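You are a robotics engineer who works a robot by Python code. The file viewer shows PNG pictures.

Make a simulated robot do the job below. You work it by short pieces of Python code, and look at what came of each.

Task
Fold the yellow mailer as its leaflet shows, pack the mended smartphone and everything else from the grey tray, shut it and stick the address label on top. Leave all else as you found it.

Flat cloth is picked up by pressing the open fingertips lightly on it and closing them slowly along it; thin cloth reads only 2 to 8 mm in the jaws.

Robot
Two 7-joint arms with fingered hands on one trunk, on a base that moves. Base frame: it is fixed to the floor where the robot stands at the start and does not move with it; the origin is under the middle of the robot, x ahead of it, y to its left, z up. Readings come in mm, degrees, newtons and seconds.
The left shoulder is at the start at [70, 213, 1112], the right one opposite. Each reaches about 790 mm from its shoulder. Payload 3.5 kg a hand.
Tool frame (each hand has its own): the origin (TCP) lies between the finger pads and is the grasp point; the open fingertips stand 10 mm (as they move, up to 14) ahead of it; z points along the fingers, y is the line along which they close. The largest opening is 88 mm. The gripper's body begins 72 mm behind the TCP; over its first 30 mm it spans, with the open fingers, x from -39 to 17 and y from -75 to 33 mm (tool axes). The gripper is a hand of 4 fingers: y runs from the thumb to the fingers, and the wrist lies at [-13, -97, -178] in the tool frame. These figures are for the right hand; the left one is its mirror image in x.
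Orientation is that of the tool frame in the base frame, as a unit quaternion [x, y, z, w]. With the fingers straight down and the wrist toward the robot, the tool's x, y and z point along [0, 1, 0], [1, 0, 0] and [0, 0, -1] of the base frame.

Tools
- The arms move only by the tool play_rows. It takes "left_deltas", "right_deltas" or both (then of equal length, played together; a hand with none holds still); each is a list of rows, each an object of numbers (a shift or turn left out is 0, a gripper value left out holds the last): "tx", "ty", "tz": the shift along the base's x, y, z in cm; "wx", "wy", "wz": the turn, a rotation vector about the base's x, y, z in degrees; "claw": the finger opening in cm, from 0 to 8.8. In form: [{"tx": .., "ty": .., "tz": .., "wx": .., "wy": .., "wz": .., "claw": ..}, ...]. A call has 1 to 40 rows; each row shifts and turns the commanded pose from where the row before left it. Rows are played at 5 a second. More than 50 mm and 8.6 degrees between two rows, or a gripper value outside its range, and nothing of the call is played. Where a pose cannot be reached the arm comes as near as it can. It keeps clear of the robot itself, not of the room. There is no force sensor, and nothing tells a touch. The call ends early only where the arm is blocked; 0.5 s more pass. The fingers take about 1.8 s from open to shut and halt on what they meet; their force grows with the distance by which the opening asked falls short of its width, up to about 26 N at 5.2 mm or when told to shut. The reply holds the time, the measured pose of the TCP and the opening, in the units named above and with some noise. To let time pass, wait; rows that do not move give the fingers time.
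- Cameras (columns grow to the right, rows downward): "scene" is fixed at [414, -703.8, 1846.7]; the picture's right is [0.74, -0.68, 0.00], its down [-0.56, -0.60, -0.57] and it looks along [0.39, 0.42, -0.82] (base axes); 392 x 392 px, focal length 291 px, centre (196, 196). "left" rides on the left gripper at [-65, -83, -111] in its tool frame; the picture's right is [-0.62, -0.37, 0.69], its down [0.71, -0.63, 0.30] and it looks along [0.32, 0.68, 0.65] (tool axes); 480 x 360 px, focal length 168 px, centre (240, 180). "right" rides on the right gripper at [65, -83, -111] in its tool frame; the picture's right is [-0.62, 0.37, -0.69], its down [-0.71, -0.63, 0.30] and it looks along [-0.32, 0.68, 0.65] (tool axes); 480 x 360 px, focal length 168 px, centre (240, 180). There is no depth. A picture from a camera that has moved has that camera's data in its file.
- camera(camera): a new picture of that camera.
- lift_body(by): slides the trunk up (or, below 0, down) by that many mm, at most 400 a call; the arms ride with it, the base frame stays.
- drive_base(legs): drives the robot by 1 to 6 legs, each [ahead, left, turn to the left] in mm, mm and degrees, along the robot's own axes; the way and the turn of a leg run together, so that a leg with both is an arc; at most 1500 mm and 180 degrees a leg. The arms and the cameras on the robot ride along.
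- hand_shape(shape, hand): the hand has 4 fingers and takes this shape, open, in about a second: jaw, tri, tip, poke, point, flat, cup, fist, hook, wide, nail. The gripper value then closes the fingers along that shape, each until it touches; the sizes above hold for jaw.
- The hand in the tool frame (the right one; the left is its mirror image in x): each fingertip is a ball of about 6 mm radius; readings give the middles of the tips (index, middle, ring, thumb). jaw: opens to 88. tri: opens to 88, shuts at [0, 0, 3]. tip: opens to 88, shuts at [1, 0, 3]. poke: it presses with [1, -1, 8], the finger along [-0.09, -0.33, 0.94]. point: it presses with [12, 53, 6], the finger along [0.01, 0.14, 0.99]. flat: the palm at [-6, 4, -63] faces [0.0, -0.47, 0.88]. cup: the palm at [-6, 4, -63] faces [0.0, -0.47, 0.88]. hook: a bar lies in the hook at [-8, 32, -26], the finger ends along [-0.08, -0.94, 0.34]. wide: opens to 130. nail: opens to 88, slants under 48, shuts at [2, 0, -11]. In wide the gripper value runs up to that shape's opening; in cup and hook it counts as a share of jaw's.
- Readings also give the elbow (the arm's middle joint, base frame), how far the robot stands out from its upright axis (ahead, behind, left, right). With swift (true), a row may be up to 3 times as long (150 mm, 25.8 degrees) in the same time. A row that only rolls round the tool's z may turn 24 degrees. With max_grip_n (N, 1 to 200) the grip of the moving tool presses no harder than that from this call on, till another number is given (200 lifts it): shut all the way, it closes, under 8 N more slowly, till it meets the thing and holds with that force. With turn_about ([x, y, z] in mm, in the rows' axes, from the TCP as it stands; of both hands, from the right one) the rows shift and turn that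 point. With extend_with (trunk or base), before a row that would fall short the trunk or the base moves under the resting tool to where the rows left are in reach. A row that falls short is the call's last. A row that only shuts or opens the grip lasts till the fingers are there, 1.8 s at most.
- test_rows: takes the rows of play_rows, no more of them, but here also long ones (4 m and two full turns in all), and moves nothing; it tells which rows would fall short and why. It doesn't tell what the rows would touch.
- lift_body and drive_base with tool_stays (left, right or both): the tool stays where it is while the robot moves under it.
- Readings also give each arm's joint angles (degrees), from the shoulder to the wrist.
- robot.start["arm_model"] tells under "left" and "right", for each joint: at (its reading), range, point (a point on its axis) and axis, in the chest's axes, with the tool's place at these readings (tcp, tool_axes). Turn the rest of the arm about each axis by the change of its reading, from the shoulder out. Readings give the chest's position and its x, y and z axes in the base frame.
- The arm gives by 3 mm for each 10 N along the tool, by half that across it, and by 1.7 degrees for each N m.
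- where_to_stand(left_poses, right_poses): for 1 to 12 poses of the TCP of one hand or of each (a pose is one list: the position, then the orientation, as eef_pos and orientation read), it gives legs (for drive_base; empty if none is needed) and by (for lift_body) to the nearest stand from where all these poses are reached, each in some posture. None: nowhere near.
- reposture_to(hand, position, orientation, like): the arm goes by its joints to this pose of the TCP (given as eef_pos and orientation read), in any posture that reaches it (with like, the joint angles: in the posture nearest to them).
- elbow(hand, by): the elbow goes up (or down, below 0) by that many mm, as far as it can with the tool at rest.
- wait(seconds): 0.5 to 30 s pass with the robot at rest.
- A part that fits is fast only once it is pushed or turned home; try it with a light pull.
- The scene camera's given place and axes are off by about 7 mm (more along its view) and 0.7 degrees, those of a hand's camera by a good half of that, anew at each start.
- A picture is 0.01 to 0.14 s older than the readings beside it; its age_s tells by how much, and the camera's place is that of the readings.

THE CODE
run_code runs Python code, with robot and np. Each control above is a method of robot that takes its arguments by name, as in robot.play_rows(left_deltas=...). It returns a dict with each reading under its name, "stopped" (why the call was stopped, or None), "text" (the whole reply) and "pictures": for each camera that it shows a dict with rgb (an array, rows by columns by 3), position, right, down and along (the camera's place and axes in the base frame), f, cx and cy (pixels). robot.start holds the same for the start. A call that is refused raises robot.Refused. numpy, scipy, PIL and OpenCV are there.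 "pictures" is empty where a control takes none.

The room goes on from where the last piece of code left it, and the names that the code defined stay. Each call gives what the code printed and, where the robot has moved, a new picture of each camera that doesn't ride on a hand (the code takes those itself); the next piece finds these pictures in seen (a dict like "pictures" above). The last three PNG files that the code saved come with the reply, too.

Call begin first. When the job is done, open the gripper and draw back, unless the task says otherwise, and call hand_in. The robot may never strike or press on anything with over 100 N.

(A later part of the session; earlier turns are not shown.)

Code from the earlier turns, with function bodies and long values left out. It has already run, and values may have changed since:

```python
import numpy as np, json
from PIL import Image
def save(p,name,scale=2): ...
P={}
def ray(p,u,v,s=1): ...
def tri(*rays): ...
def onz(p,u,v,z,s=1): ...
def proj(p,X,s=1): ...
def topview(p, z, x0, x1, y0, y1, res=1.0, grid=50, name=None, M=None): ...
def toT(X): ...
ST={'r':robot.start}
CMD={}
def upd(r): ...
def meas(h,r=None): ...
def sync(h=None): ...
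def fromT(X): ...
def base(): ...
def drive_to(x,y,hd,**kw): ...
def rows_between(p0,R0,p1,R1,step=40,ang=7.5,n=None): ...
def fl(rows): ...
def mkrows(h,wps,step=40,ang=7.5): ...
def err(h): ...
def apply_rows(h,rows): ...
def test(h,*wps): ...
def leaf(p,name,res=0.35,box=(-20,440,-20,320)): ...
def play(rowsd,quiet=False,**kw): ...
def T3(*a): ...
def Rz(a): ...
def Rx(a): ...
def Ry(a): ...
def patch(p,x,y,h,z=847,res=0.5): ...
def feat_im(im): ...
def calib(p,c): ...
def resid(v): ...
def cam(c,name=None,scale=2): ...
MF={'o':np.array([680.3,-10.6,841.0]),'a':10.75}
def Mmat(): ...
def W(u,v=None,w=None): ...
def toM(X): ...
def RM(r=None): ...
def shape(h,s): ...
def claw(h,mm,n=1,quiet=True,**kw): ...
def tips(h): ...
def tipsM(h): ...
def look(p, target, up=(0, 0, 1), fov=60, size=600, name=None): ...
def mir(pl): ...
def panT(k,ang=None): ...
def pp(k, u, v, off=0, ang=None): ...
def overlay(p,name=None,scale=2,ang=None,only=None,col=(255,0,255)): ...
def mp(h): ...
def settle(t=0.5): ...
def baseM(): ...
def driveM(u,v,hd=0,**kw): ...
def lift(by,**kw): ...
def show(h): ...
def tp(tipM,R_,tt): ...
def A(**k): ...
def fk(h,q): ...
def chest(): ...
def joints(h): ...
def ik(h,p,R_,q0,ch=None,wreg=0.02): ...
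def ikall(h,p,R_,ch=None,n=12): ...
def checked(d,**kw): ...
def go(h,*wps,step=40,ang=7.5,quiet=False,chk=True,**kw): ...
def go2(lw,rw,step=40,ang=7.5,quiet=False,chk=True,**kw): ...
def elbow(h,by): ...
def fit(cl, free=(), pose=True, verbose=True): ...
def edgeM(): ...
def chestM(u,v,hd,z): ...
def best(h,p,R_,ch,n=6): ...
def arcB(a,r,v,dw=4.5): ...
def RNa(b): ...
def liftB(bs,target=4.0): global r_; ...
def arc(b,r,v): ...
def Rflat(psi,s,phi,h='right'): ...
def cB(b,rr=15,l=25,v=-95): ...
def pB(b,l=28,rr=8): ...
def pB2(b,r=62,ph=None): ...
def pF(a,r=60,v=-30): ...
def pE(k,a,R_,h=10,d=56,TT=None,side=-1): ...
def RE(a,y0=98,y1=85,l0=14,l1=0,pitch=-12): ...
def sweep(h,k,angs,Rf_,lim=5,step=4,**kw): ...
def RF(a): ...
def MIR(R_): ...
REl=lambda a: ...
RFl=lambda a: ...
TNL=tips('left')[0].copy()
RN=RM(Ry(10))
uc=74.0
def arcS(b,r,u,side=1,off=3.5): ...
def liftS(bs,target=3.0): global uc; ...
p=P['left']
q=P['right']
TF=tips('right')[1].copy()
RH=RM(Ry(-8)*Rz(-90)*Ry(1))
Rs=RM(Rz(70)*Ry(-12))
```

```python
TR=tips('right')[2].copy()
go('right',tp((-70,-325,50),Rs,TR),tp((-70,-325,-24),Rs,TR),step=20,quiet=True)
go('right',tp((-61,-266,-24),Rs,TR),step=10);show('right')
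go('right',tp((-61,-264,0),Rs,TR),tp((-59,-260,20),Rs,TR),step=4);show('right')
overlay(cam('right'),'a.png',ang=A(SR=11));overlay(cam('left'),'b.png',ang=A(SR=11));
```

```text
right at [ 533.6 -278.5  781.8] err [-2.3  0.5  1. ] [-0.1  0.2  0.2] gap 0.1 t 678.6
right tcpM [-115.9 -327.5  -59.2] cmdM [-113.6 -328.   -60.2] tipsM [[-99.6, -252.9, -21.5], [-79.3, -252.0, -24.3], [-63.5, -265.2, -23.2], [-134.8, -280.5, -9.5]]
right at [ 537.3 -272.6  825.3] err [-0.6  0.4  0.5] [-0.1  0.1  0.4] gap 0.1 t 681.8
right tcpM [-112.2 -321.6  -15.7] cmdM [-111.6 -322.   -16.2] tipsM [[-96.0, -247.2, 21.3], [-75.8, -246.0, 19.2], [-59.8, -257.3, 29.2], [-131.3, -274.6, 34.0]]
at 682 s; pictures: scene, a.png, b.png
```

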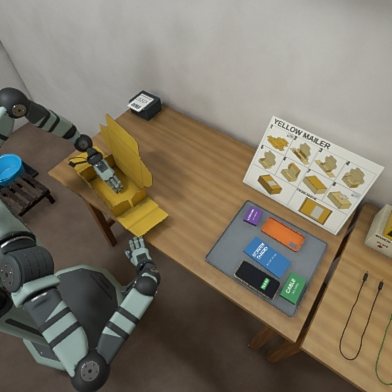

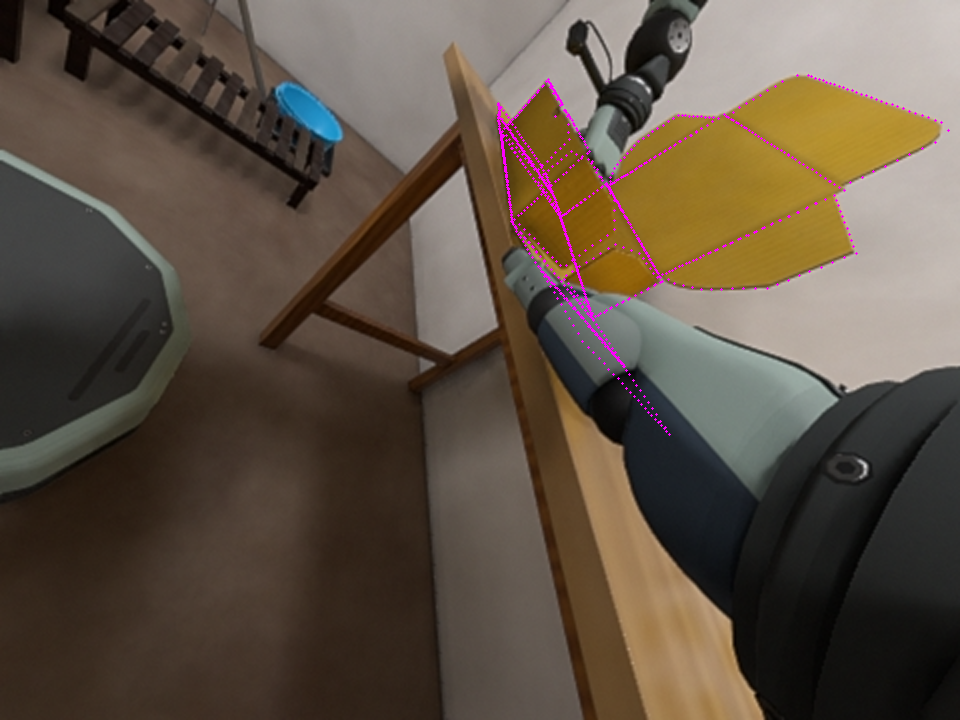

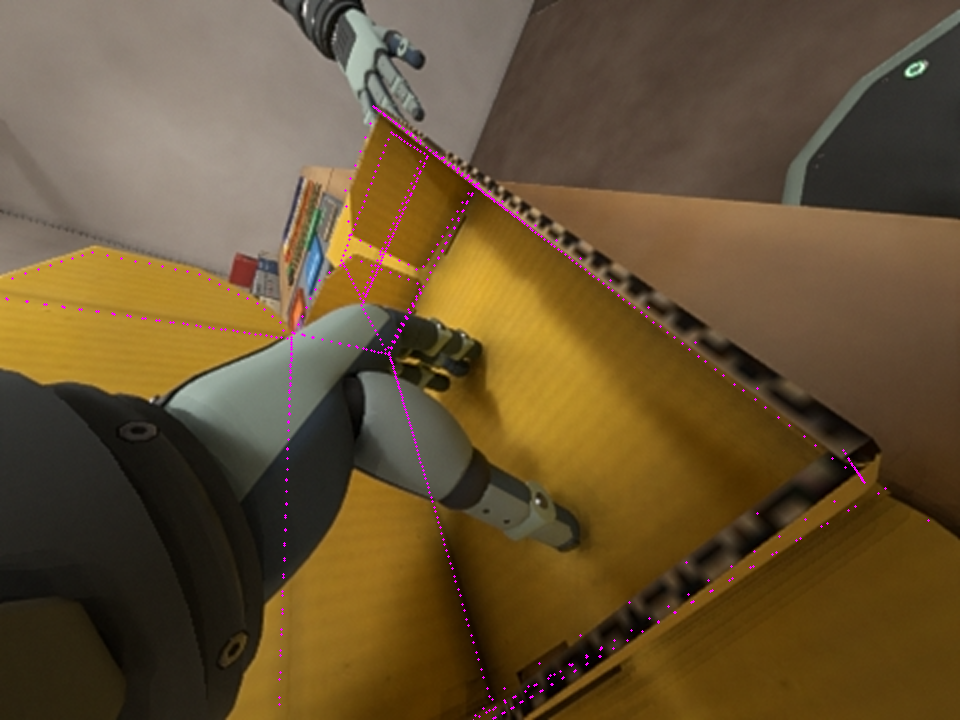

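```python
Rs2=RM(Rz(88)*Ry(-15))
go('right',tp((-50,-240,30),RM(Rz(76)*Ry(-13)),TF),tp((-8,-226,40),Rs2,TF),step=5);show('right')
def pS(b,r,side=-1,u=-3,off=7): return np.array([u,side*(119+r*np.cos(np.radians(b))+off*np.sin(np.radians(b))),1+r*np.sin(np.radians(b))-off*np.cos(np.radians(b))])
overlay(cam('right'),'a.png',ang=A(SR=25))
go('right',*[tp(pS(b,r),Rs2,TF) for b,r in [(32,108),(42,100),(52,94),(62,90)]],step=5);show('right');show('left')
overlay(cam('right'),'b.png',ang=A(SR=62));overlay(cam('left'),'c.png',ang=A(SR=62));
```

```text
right at [ 629.1 -258.4  841. ] err [-0.8  0.1 -0.6] [-0.2 -0.1  0.1] gap 0.1 t 686.3
right tcpM [ -20.5 -306.9    0. ] cmdM [ -19.7 -307.     0.6] tipsM [[-27.0, -235.8, 38.4], [-9.2, -227.4, 34.9], [8.4, -234.4, 37.6], [-53.1, -270.6, 51.5]]
right at [ 632.9 -202.4  878.6] err [-2.2 -2.4 -0.2] [0.1 0.1 0.1] gap 0.1 t 690.0
right tcpM [ -17.  -250.9   37.6] cmdM [ -14.7 -248.4   37.8] tipsM [[-24.3, -176.9, 80.1], [-5.0, -168.2, 77.6], [12.5, -177.9, 78.1], [-49.5, -214.8, 89.3]]
left tcpM [-3.9 33.6 10.6] cmdM [-3. 35.  2.] tipsM [[-8.7, -15.0, 7.8], [5.5, -15.4, 9.2], [18.5, -16.4, 14.0], [-4.0, 83.4, 10.0]]
at 690 s; pictures: scene, a.png, b.png, c.png
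```

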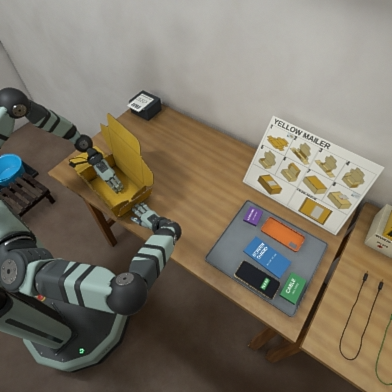

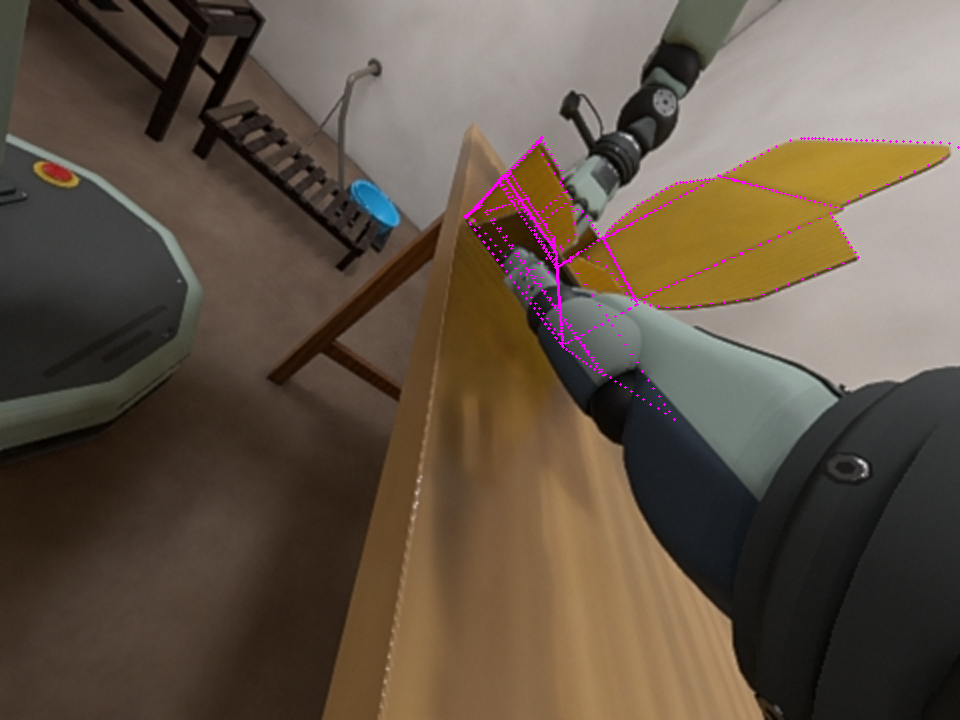

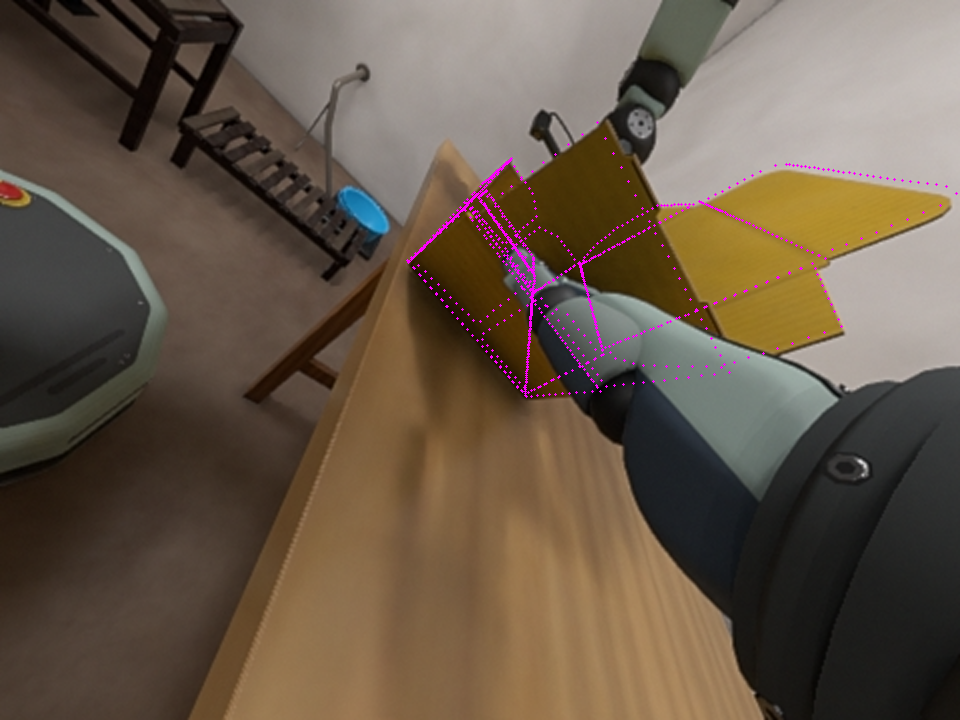

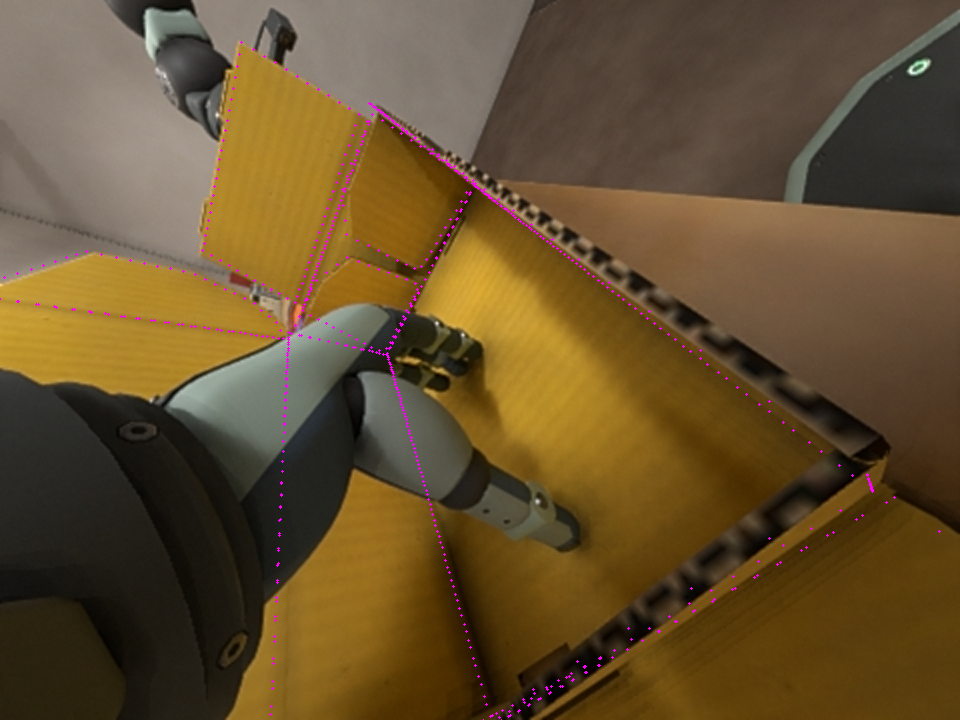

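```python
for b,r in [(72,80),(82,72),(90,68),(93,68)]:
    go('right',tp(pS(b,r),Rs2,TF),step=4,quiet=True);print(b,tipsM('right')[1],err('right')[0])
overlay(cam('right'),'a.png',ang=A(SR=90));overlay(cam('left'),'b.png',ang=A(SR=90))
go('right',*[tp(pS(b,70),Rs2,TF) for b in (75,60,45,35)],step=6,quiet=True)
go('right',tp((-3,-270,45),Rs2,TF),step=15,quiet=True)
overlay(cam('left'),'c.png',ang=A(SR=58));
```

```text
72 [  -5.4 -148.4   79. ] [-2.5  0.4  1.2]
82 [  -4.2 -133.4   84. ] [-0.3  0.3  3.7]
90 [  -5.5 -127.2   82.6] [-2.1 -1.6  6.4]
93 [  -5.  -125.9   81. ] [-1.  -2.7  6.7]
at 700 s; pictures: scene, a.png, b.png, c.png
```

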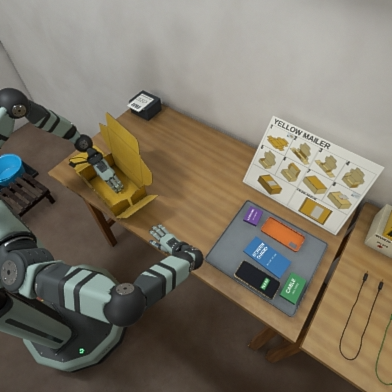

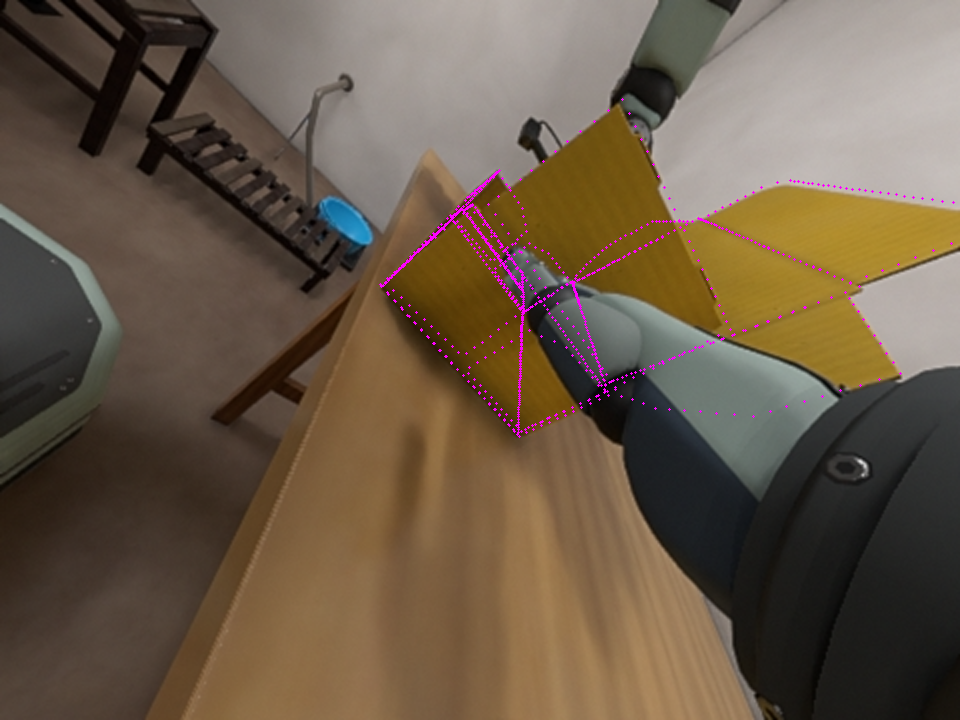

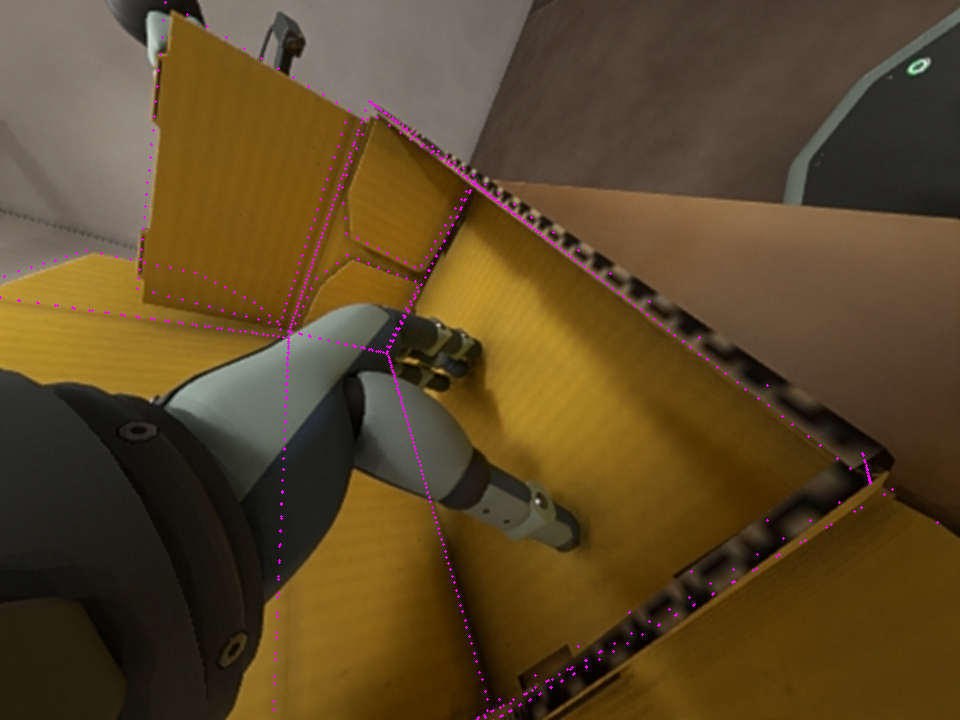

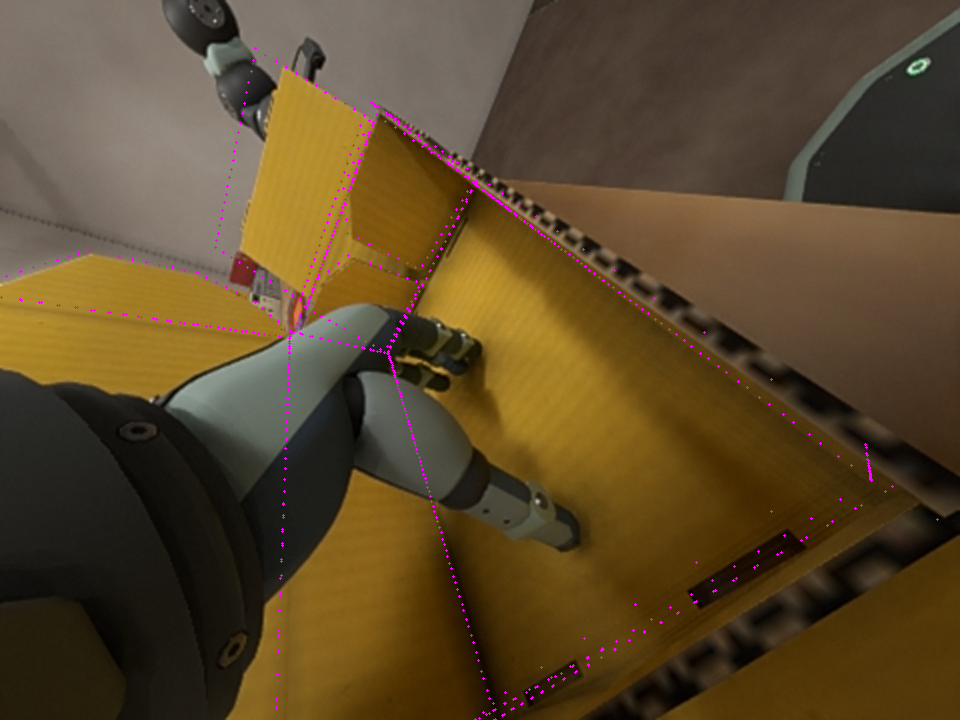

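```python
go('right',tp((-3,-300,80),Rs2,TF),step=15,quiet=True)
shape('right','jaw');claw('right',64);print(tips('right'))
def rollpose(side,S_,psi,d=42,gap=None,pitch=None,thumb_w=35,tv=126.5):
    # returns (pos,rot,gap) ; s = outward coordinate
    a=np.radians(S_);p1=np.array([119+77*np.cos(a),1+77*np.sin(a)])
    a1=a+np.radians(psi/2);a2=a+np.radians(psi)
    tip=p1+7*np.array([np.cos(a1),np.sin(a1)])+d*np.array([np.cos(a2),np.sin(a2)])+7*np.array([np.sin(a2),-np.cos(a2)])
    if gap is None:
        th=np.array([tv,thumb_w]);dv=tip-th;gap=np.linalg.norm(dv)-12;pitch=-np.degrees(np.arctan2(dv[1],-dv[0]))
    R_=RM(Rz(-90*side)*Ry(pitch))
    pos=W(3,side*tip[0],tip[1])-R_.apply([9*side,gap/2+6,2.5])
    return pos,R_,gap
def rp(h,w,step=5,**kw):
    go(h,w,step=step,ang=4,quiet=True,**kw);print(round(w[2]),'tips',tipsM(h)[[1,3]].round(0).tolist(),'err',err(h)[0],'gap',ST['r'][h+'_finger_gap'])
w0=rollpose(-1,38,0,30,64,-52)
go('right',(w0[0]+W(0,-35,10)-W(0,0,0),w0[1]),w0[:2],step=15,quiet=True);show('right')
for S_,psi,d,pt in [(55,4,34,-52),(70,12,38,-50),(85,22,42,-48),(90,40,42,-46)]:
    rp('right',rollpose(-1,S_,psi,d,64,pt))
overlay(cam('left'),'a.png',ang=A(SR=90,spR=20,IR=20));overlay(cam('right'),'b.png',ang=A(SR=90,spR=20,IR=20));
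```

```text
[[  4.9  37.6   2.7]
 [ -9.4  38.5   2.9]
 [-23.   38.   -0.1]
 [  0.4 -36.9   1.7]]
right tcpM [  -6.6 -239.6   37.1] cmdM [  -6.  -238.5   37.3] tipsM [[-11.5, -214.1, 64.9], [2.8, -213.4, 65.5], [16.4, -216.1, 67.0], [-7.0, -261.1, 7.1]]
64 tips [[3.0, -190.0, 95.0], [-7.0, -238.0, 34.0]] err [-0.9 -0.7 -0.5] gap 63.7
64 tips [[3.0, -160.0, 115.0], [-6.0, -209.0, 57.0]] err [-0.6 -0.7 -0.9] gap 63.3
64 tips [[1.0, -119.0, 125.0], [-8.0, -170.0, 68.0]] err [-1.9  0.3 -1. ] gap 63.9
64 tips [[2.0, -96.0, 119.0], [-7.0, -149.0, 65.0]] err [-1.4 -0.9 -1.1] gap 63.8
at 714 s; pictures: scene, a.png, b.png
```

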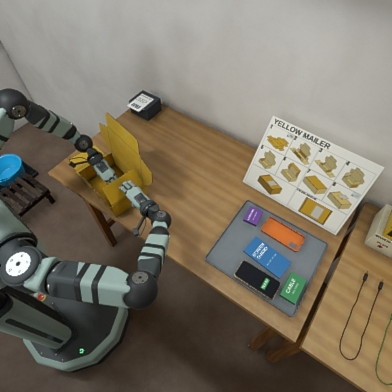

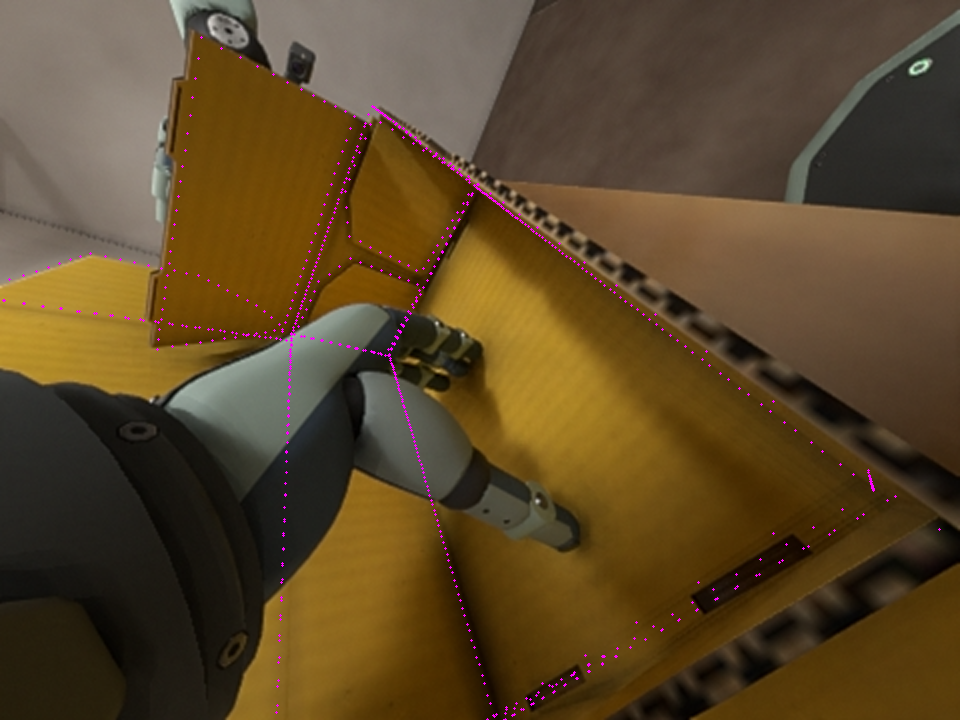

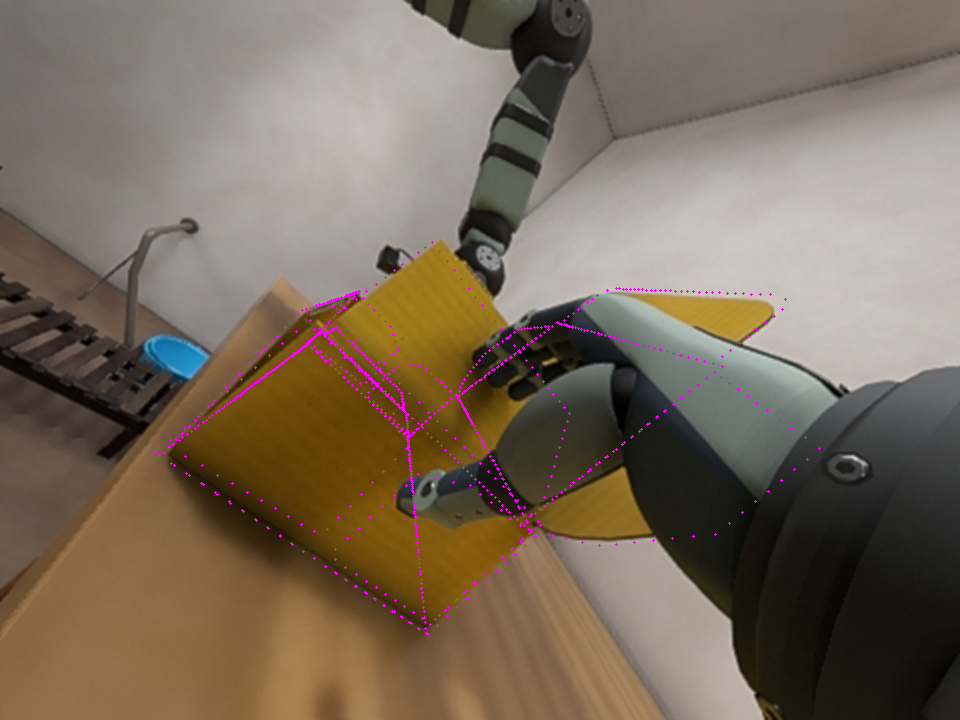

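```python
for psi in (55,72):
    rp('right',rollpose(-1,90,psi,42,64,-45))
rp('right',rollpose(-1,90,90,42))
overlay(cam('left'),'a.png',ang=A(SR=90,spR=45,IR=45))
rp('right',rollpose(-1,90,103,42),step=4);rp('right',rollpose(-1,90,116,42),step=4)
overlay(cam('left'),'b.png',ang=A(SR=90,spR=58,IR=58));overlay(cam('right'),'c.png',ang=A(SR=90,spR=58,IR=58));
```

```text
64 tips [[2.0, -87.0, 116.0], [-7.0, -141.0, 61.0]] err [-1.4 -1.6  1.7] gap 64.1
64 tips [[-0.0, -76.0, 107.0], [-9.0, -131.0, 50.0]] err [-3.  -0.8  1.8] gap 65.2
65 tips [[-1.0, -71.0, 89.0], [-8.0, -127.0, 33.0]] err [-3.1 -0.3 -0.1] gap 66.5
59 tips [[1.0, -70.0, 80.0], [-8.0, -122.0, 39.0]] err [-2.1  0.3  0.2] gap 56.4
52 tips [[-0.0, -71.0, 70.0], [-9.0, -127.0, 34.0]] err [-3.6  0.1  0.2] gap 53.0
at 719 s; pictures: scene, a.png, b.png, c.png
```

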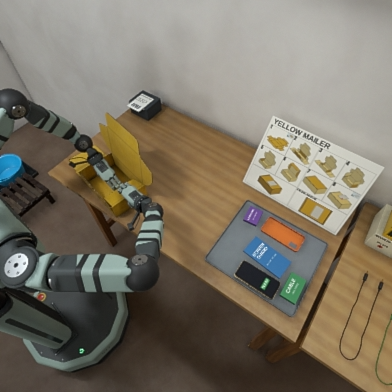

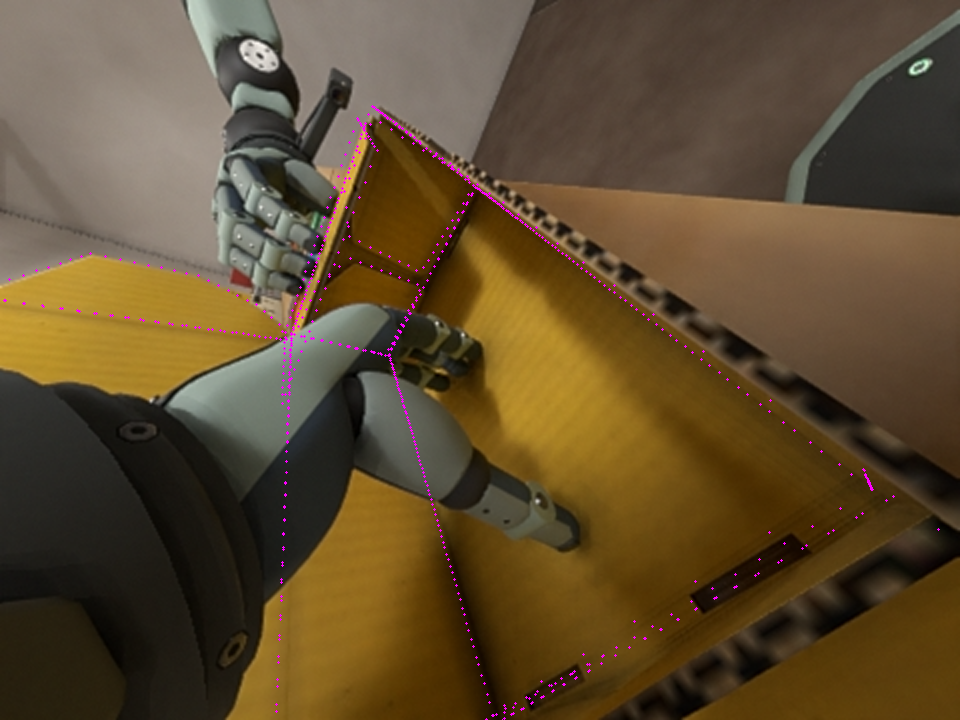

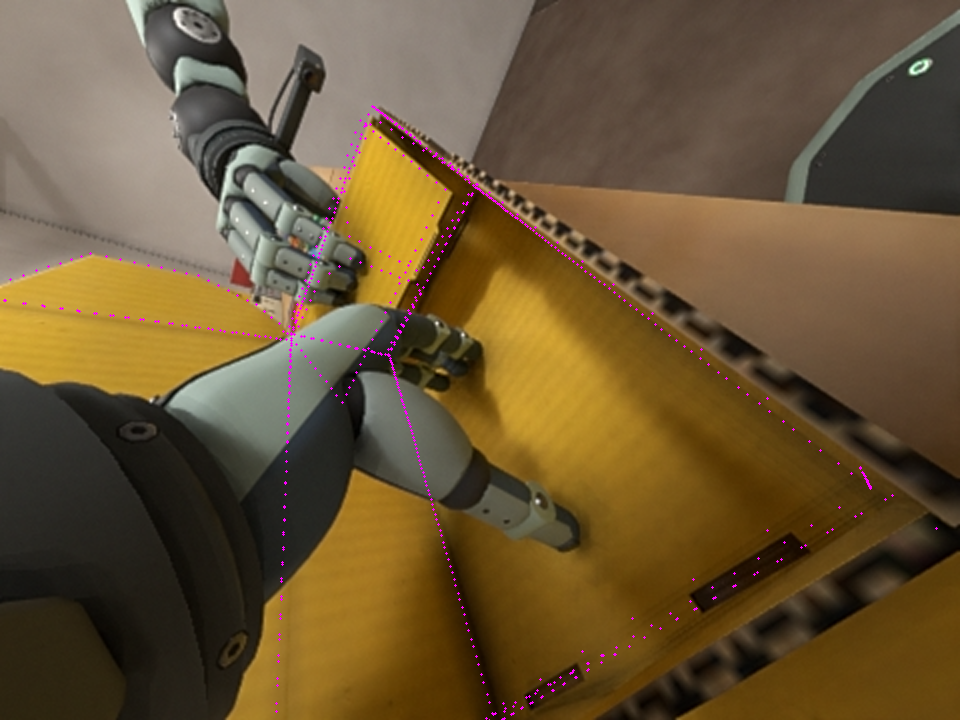

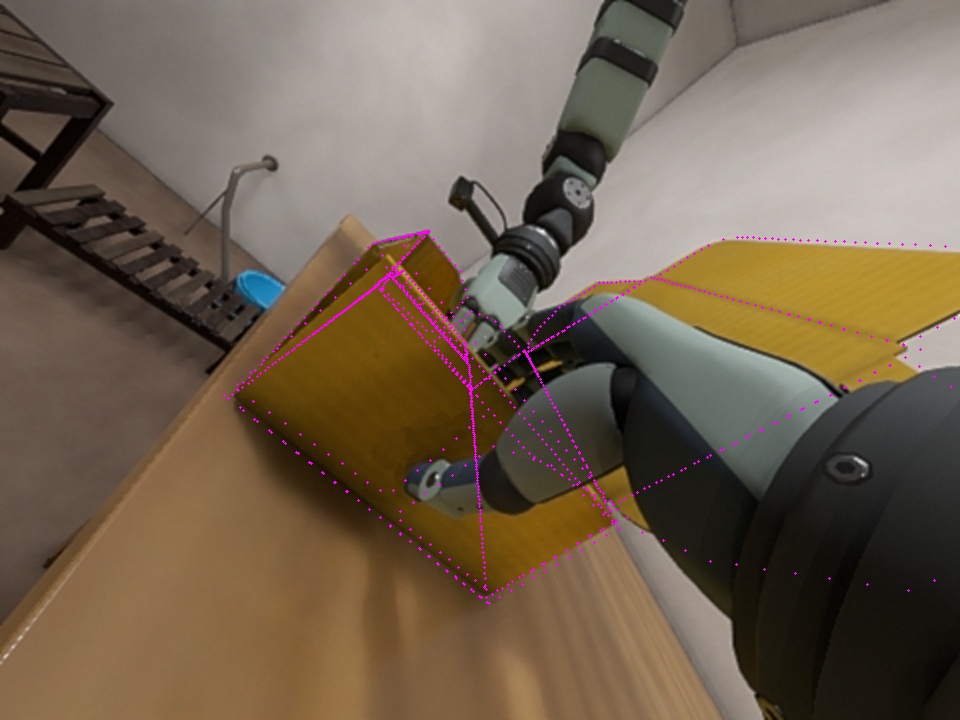

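```python
for psi,d in [(130,43),(143,45),(155,47)]:
    rp('right',rollpose(-1,90,psi,d,thumb_w=32,tv=125.5),step=4)
overlay(cam('left'),'a.png',ang=A(SR=90,spR=78,IR=77))
for psi,d in [(167,49),(178,50)]:
    rp('right',rollpose(-1,90,psi,d,thumb_w=29,tv=125),step=3)
overlay(cam('left'),'b.png',ang=A(SR=90,spR=90,IR=88));overlay(cam('right'),'c.png',ang=A(SR=90,spR=90,IR=88));
```

```text
45 tips [[-0.0, -74.0, 61.0], [-9.0, -122.0, 34.0]] err [-2.7 -0.2  1.3] gap 44.0
37 tips [[1.0, -83.0, 47.0], [-8.0, -118.0, 35.0]] err [-2.2 -0.  -0.6] gap 26.8
28 tips [[2.0, -86.0, 40.0], [-8.0, -126.0, 33.0]] err [-2.1  0.5  0.7] gap 29.3
19 tips [[1.0, -89.0, 38.0], [-10.0, -119.0, 35.0]] err [-2.   3.4  3.4] gap 21.3
10 tips [[2.0, -92.0, 34.0], [-9.0, -122.0, 36.0]] err [-1.4  4.9  5.9] gap 20.0
at 724 s; pictures: scene, a.png, b.png, c.png
```

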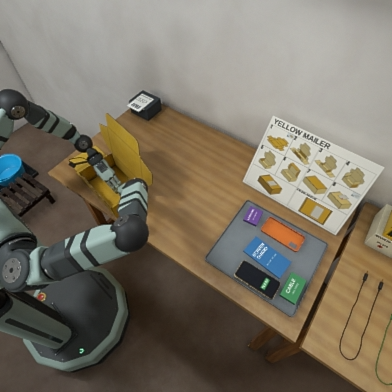

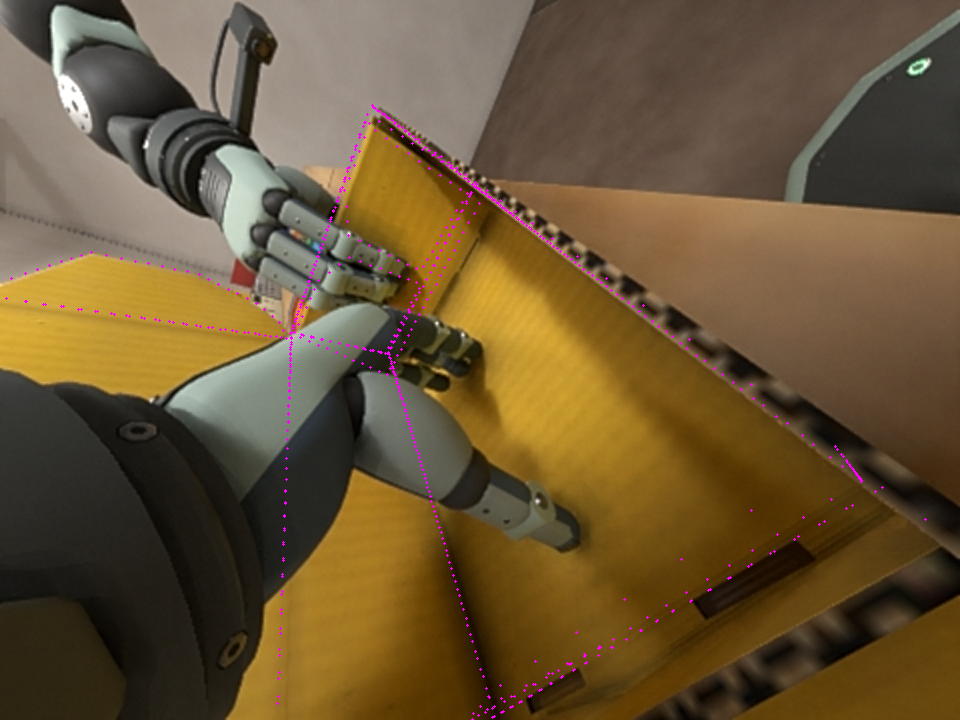

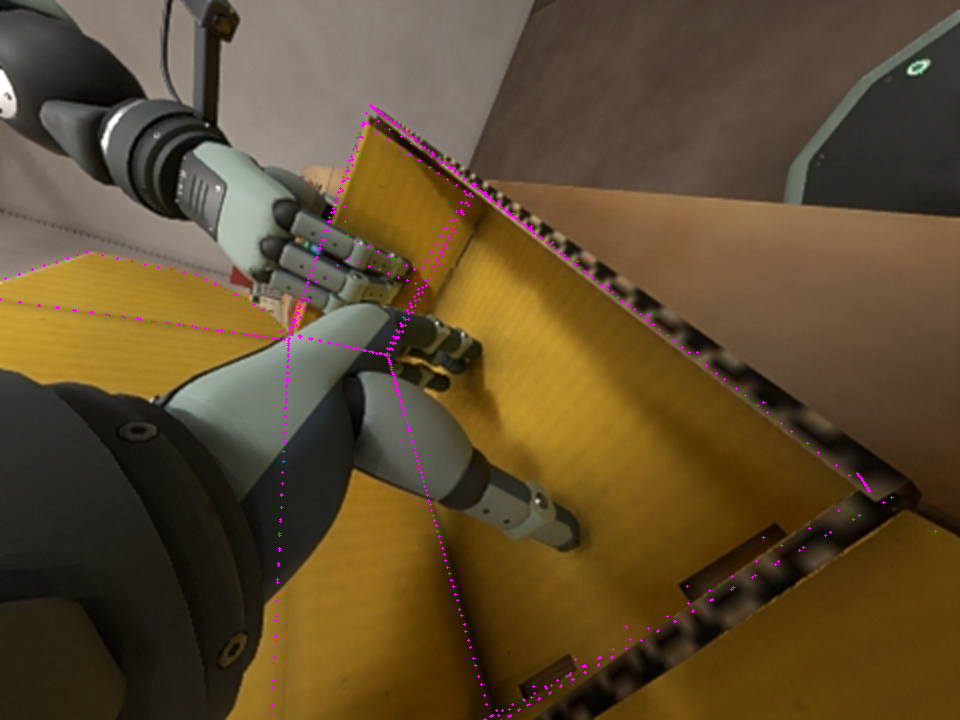

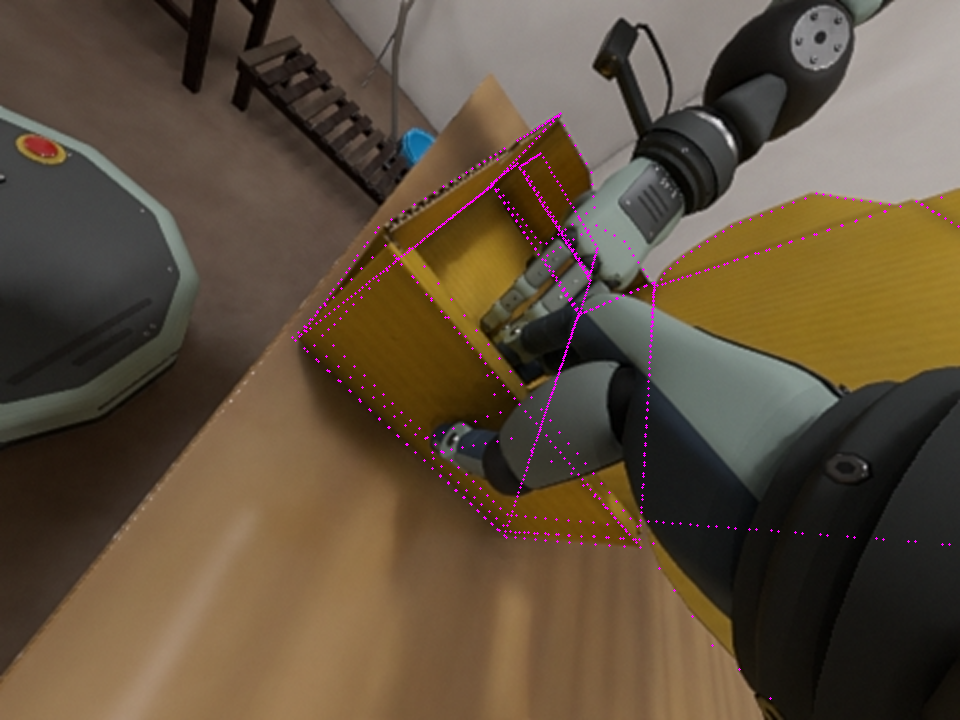

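```python
def nudge(h,d,step=2,R_=None,gap=None,**kw):
    p,R0=CMD[h];go(h,(p+Rz(MF['a']).apply(np.array(d,float)),R_ or R0,gap),step=step,quiet=True,**kw)
    print(h,'tips',tipsM(h)[[1,3]].round(0).tolist(),'err',Rz(-MF['a']).apply(err(h)[0]),'gap',ST['r'][h+'_finger_gap'])
nudge('right',(0,2,4),gap=0)
nudge('right',(0,0,3))
nudge('right',(0,0,3))
show('left')
overlay(cam('left'),'b.png',ang=A(SR=90,spR=90,IR=90));cam('right','c.png');
```

```text
right tips [[2.0, -91.0, 34.0], [-9.0, -122.0, 36.0]] err [-1.5  3.3  2.2] gap 19.3
right tips [[2.0, -92.0, 35.0], [-8.0, -123.0, 37.0]] err [-1.7  3.   0.2] gap 18.8
right tips [[2.0, -94.0, 35.0], [-8.0, -125.0, 37.0]] err [-1.6  0.7 -2.8] gap 18.5
left tcpM [-4.  32.3 10. ] cmdM [-3. 35.  2.] tipsM [[-8.3, -16.2, 7.4], [5.9, -17.7, 8.5], [18.2, -17.8, 13.6], [-3.9, 82.1, 9.2]]
at 727 s; pictures: scene, b.png, c.png
```

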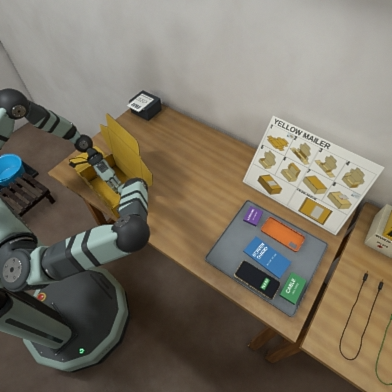

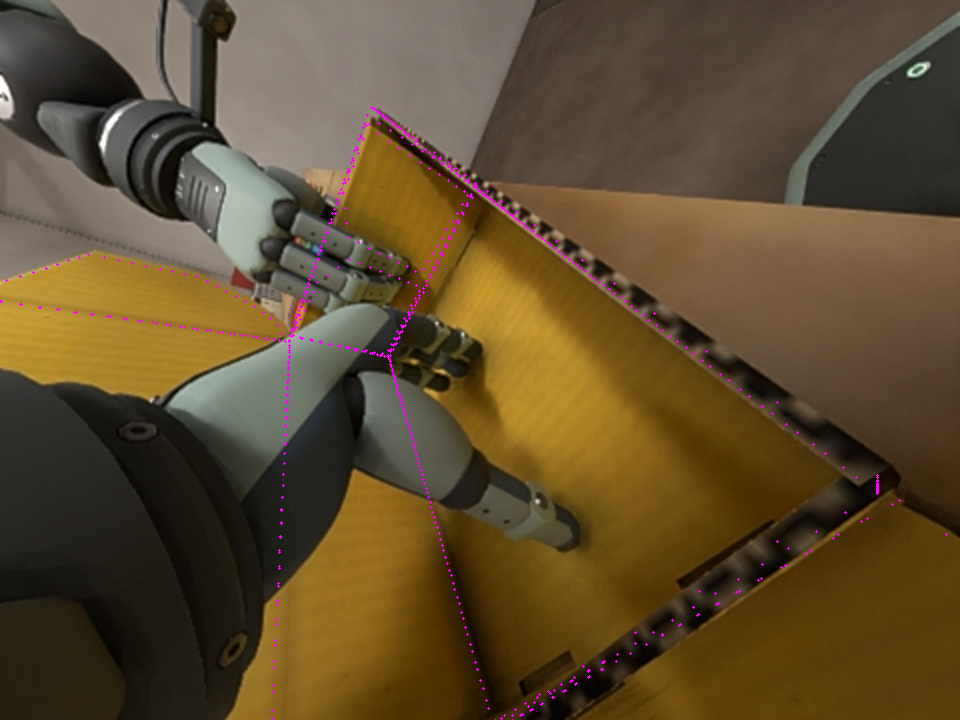

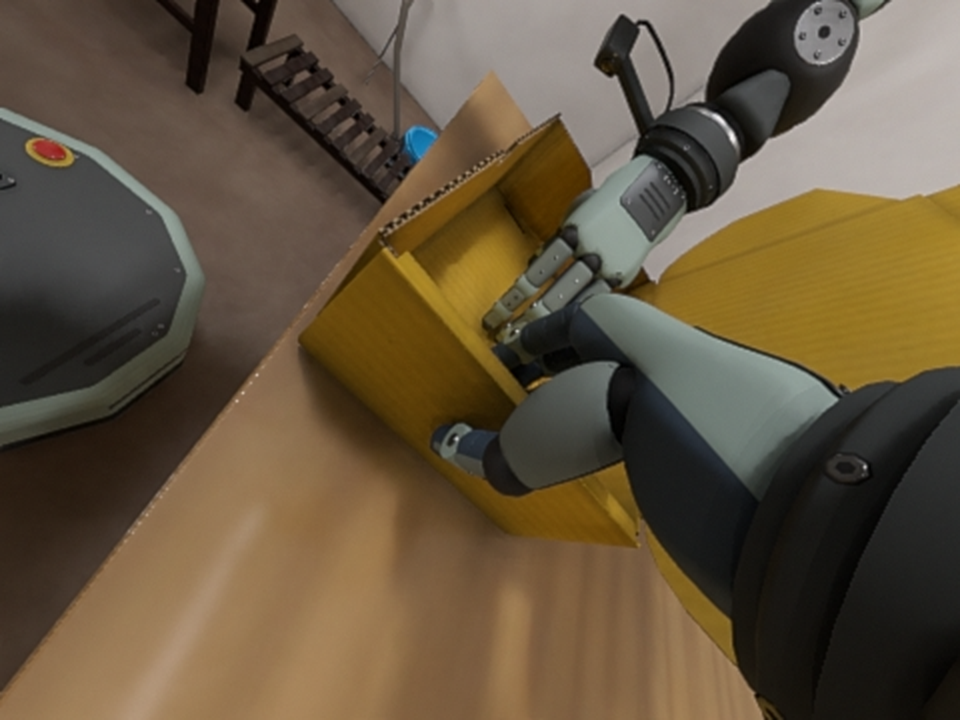

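```python
nudge('right',(0,0,-2))
for pt in (-8,-15,-22):
    nudge('right',(0,0,0),R_=RM(Rz(90)*Ry(pt)),ang=2.5)
overlay(cam('left'),'b.png',ang=A(SR=90,spR=90,IR=90));cam('right','c.png');
```

```text
right tips [[2.0, -96.0, 35.0], [-7.0, -125.0, 36.0]] err [-1.5  0.8 -1.1] gap 18.6
right tips [[2.0, -96.0, 37.0], [-7.0, -123.0, 36.0]] err [-1.8 -0.3 -1.3] gap 17.8
right tips [[2.0, -99.0, 39.0], [-8.0, -122.0, 34.0]] err [-1.6 -0.5 -2.8] gap 18.0
right tips [[1.0, -100.0, 40.0], [-8.0, -121.0, 34.0]] err [-1.7 -1.5 -2.2] gap 17.6
at 731 s; pictures: scene, b.png, c.png
```

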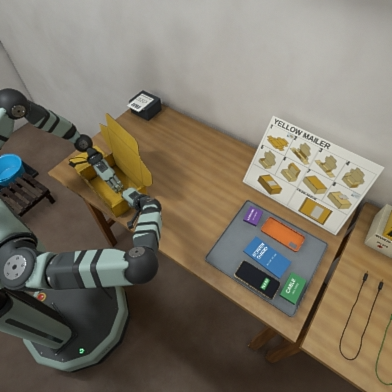

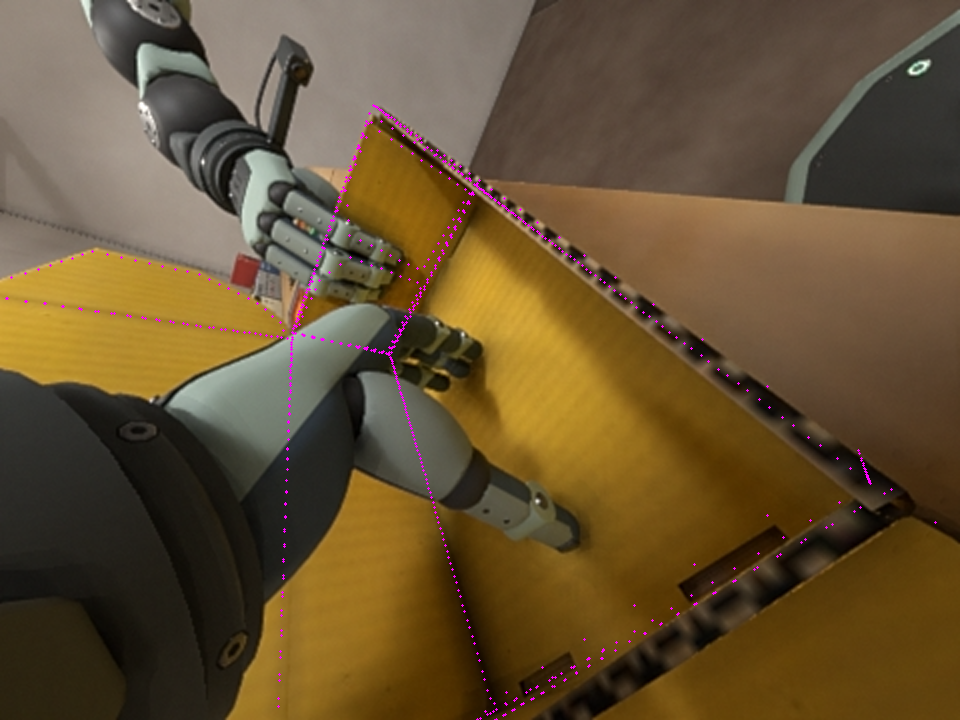

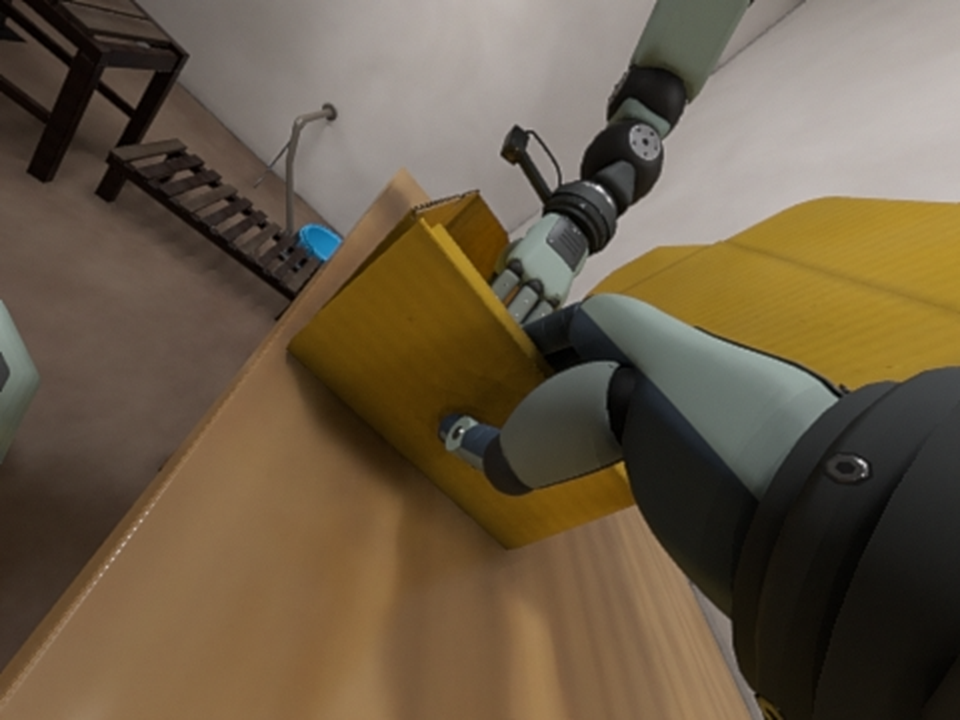

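```python
a=look(P['left'],W(-20,-110,15),fov=45,size=500)['rgb']
nudge('right',(0,0,0),gap=40);settle(0.7)
b=look(cam('left'),W(-20,-110,15),fov=45,size=500)['rgb']
Image.fromarray(np.hstack([a,b])).save('a.png');overlay(P['left'],'b.png',ang=A(SR=90,spR=90,IR=90));cam('right','c.png');
```

```text
right tips [[0.0, -87.0, 46.0], [-8.0, -133.0, 28.0]] err [-2.1  0.9  0.3] gap 39.0
at 733 s; pictures: scene, a.png, b.png, c.png
```

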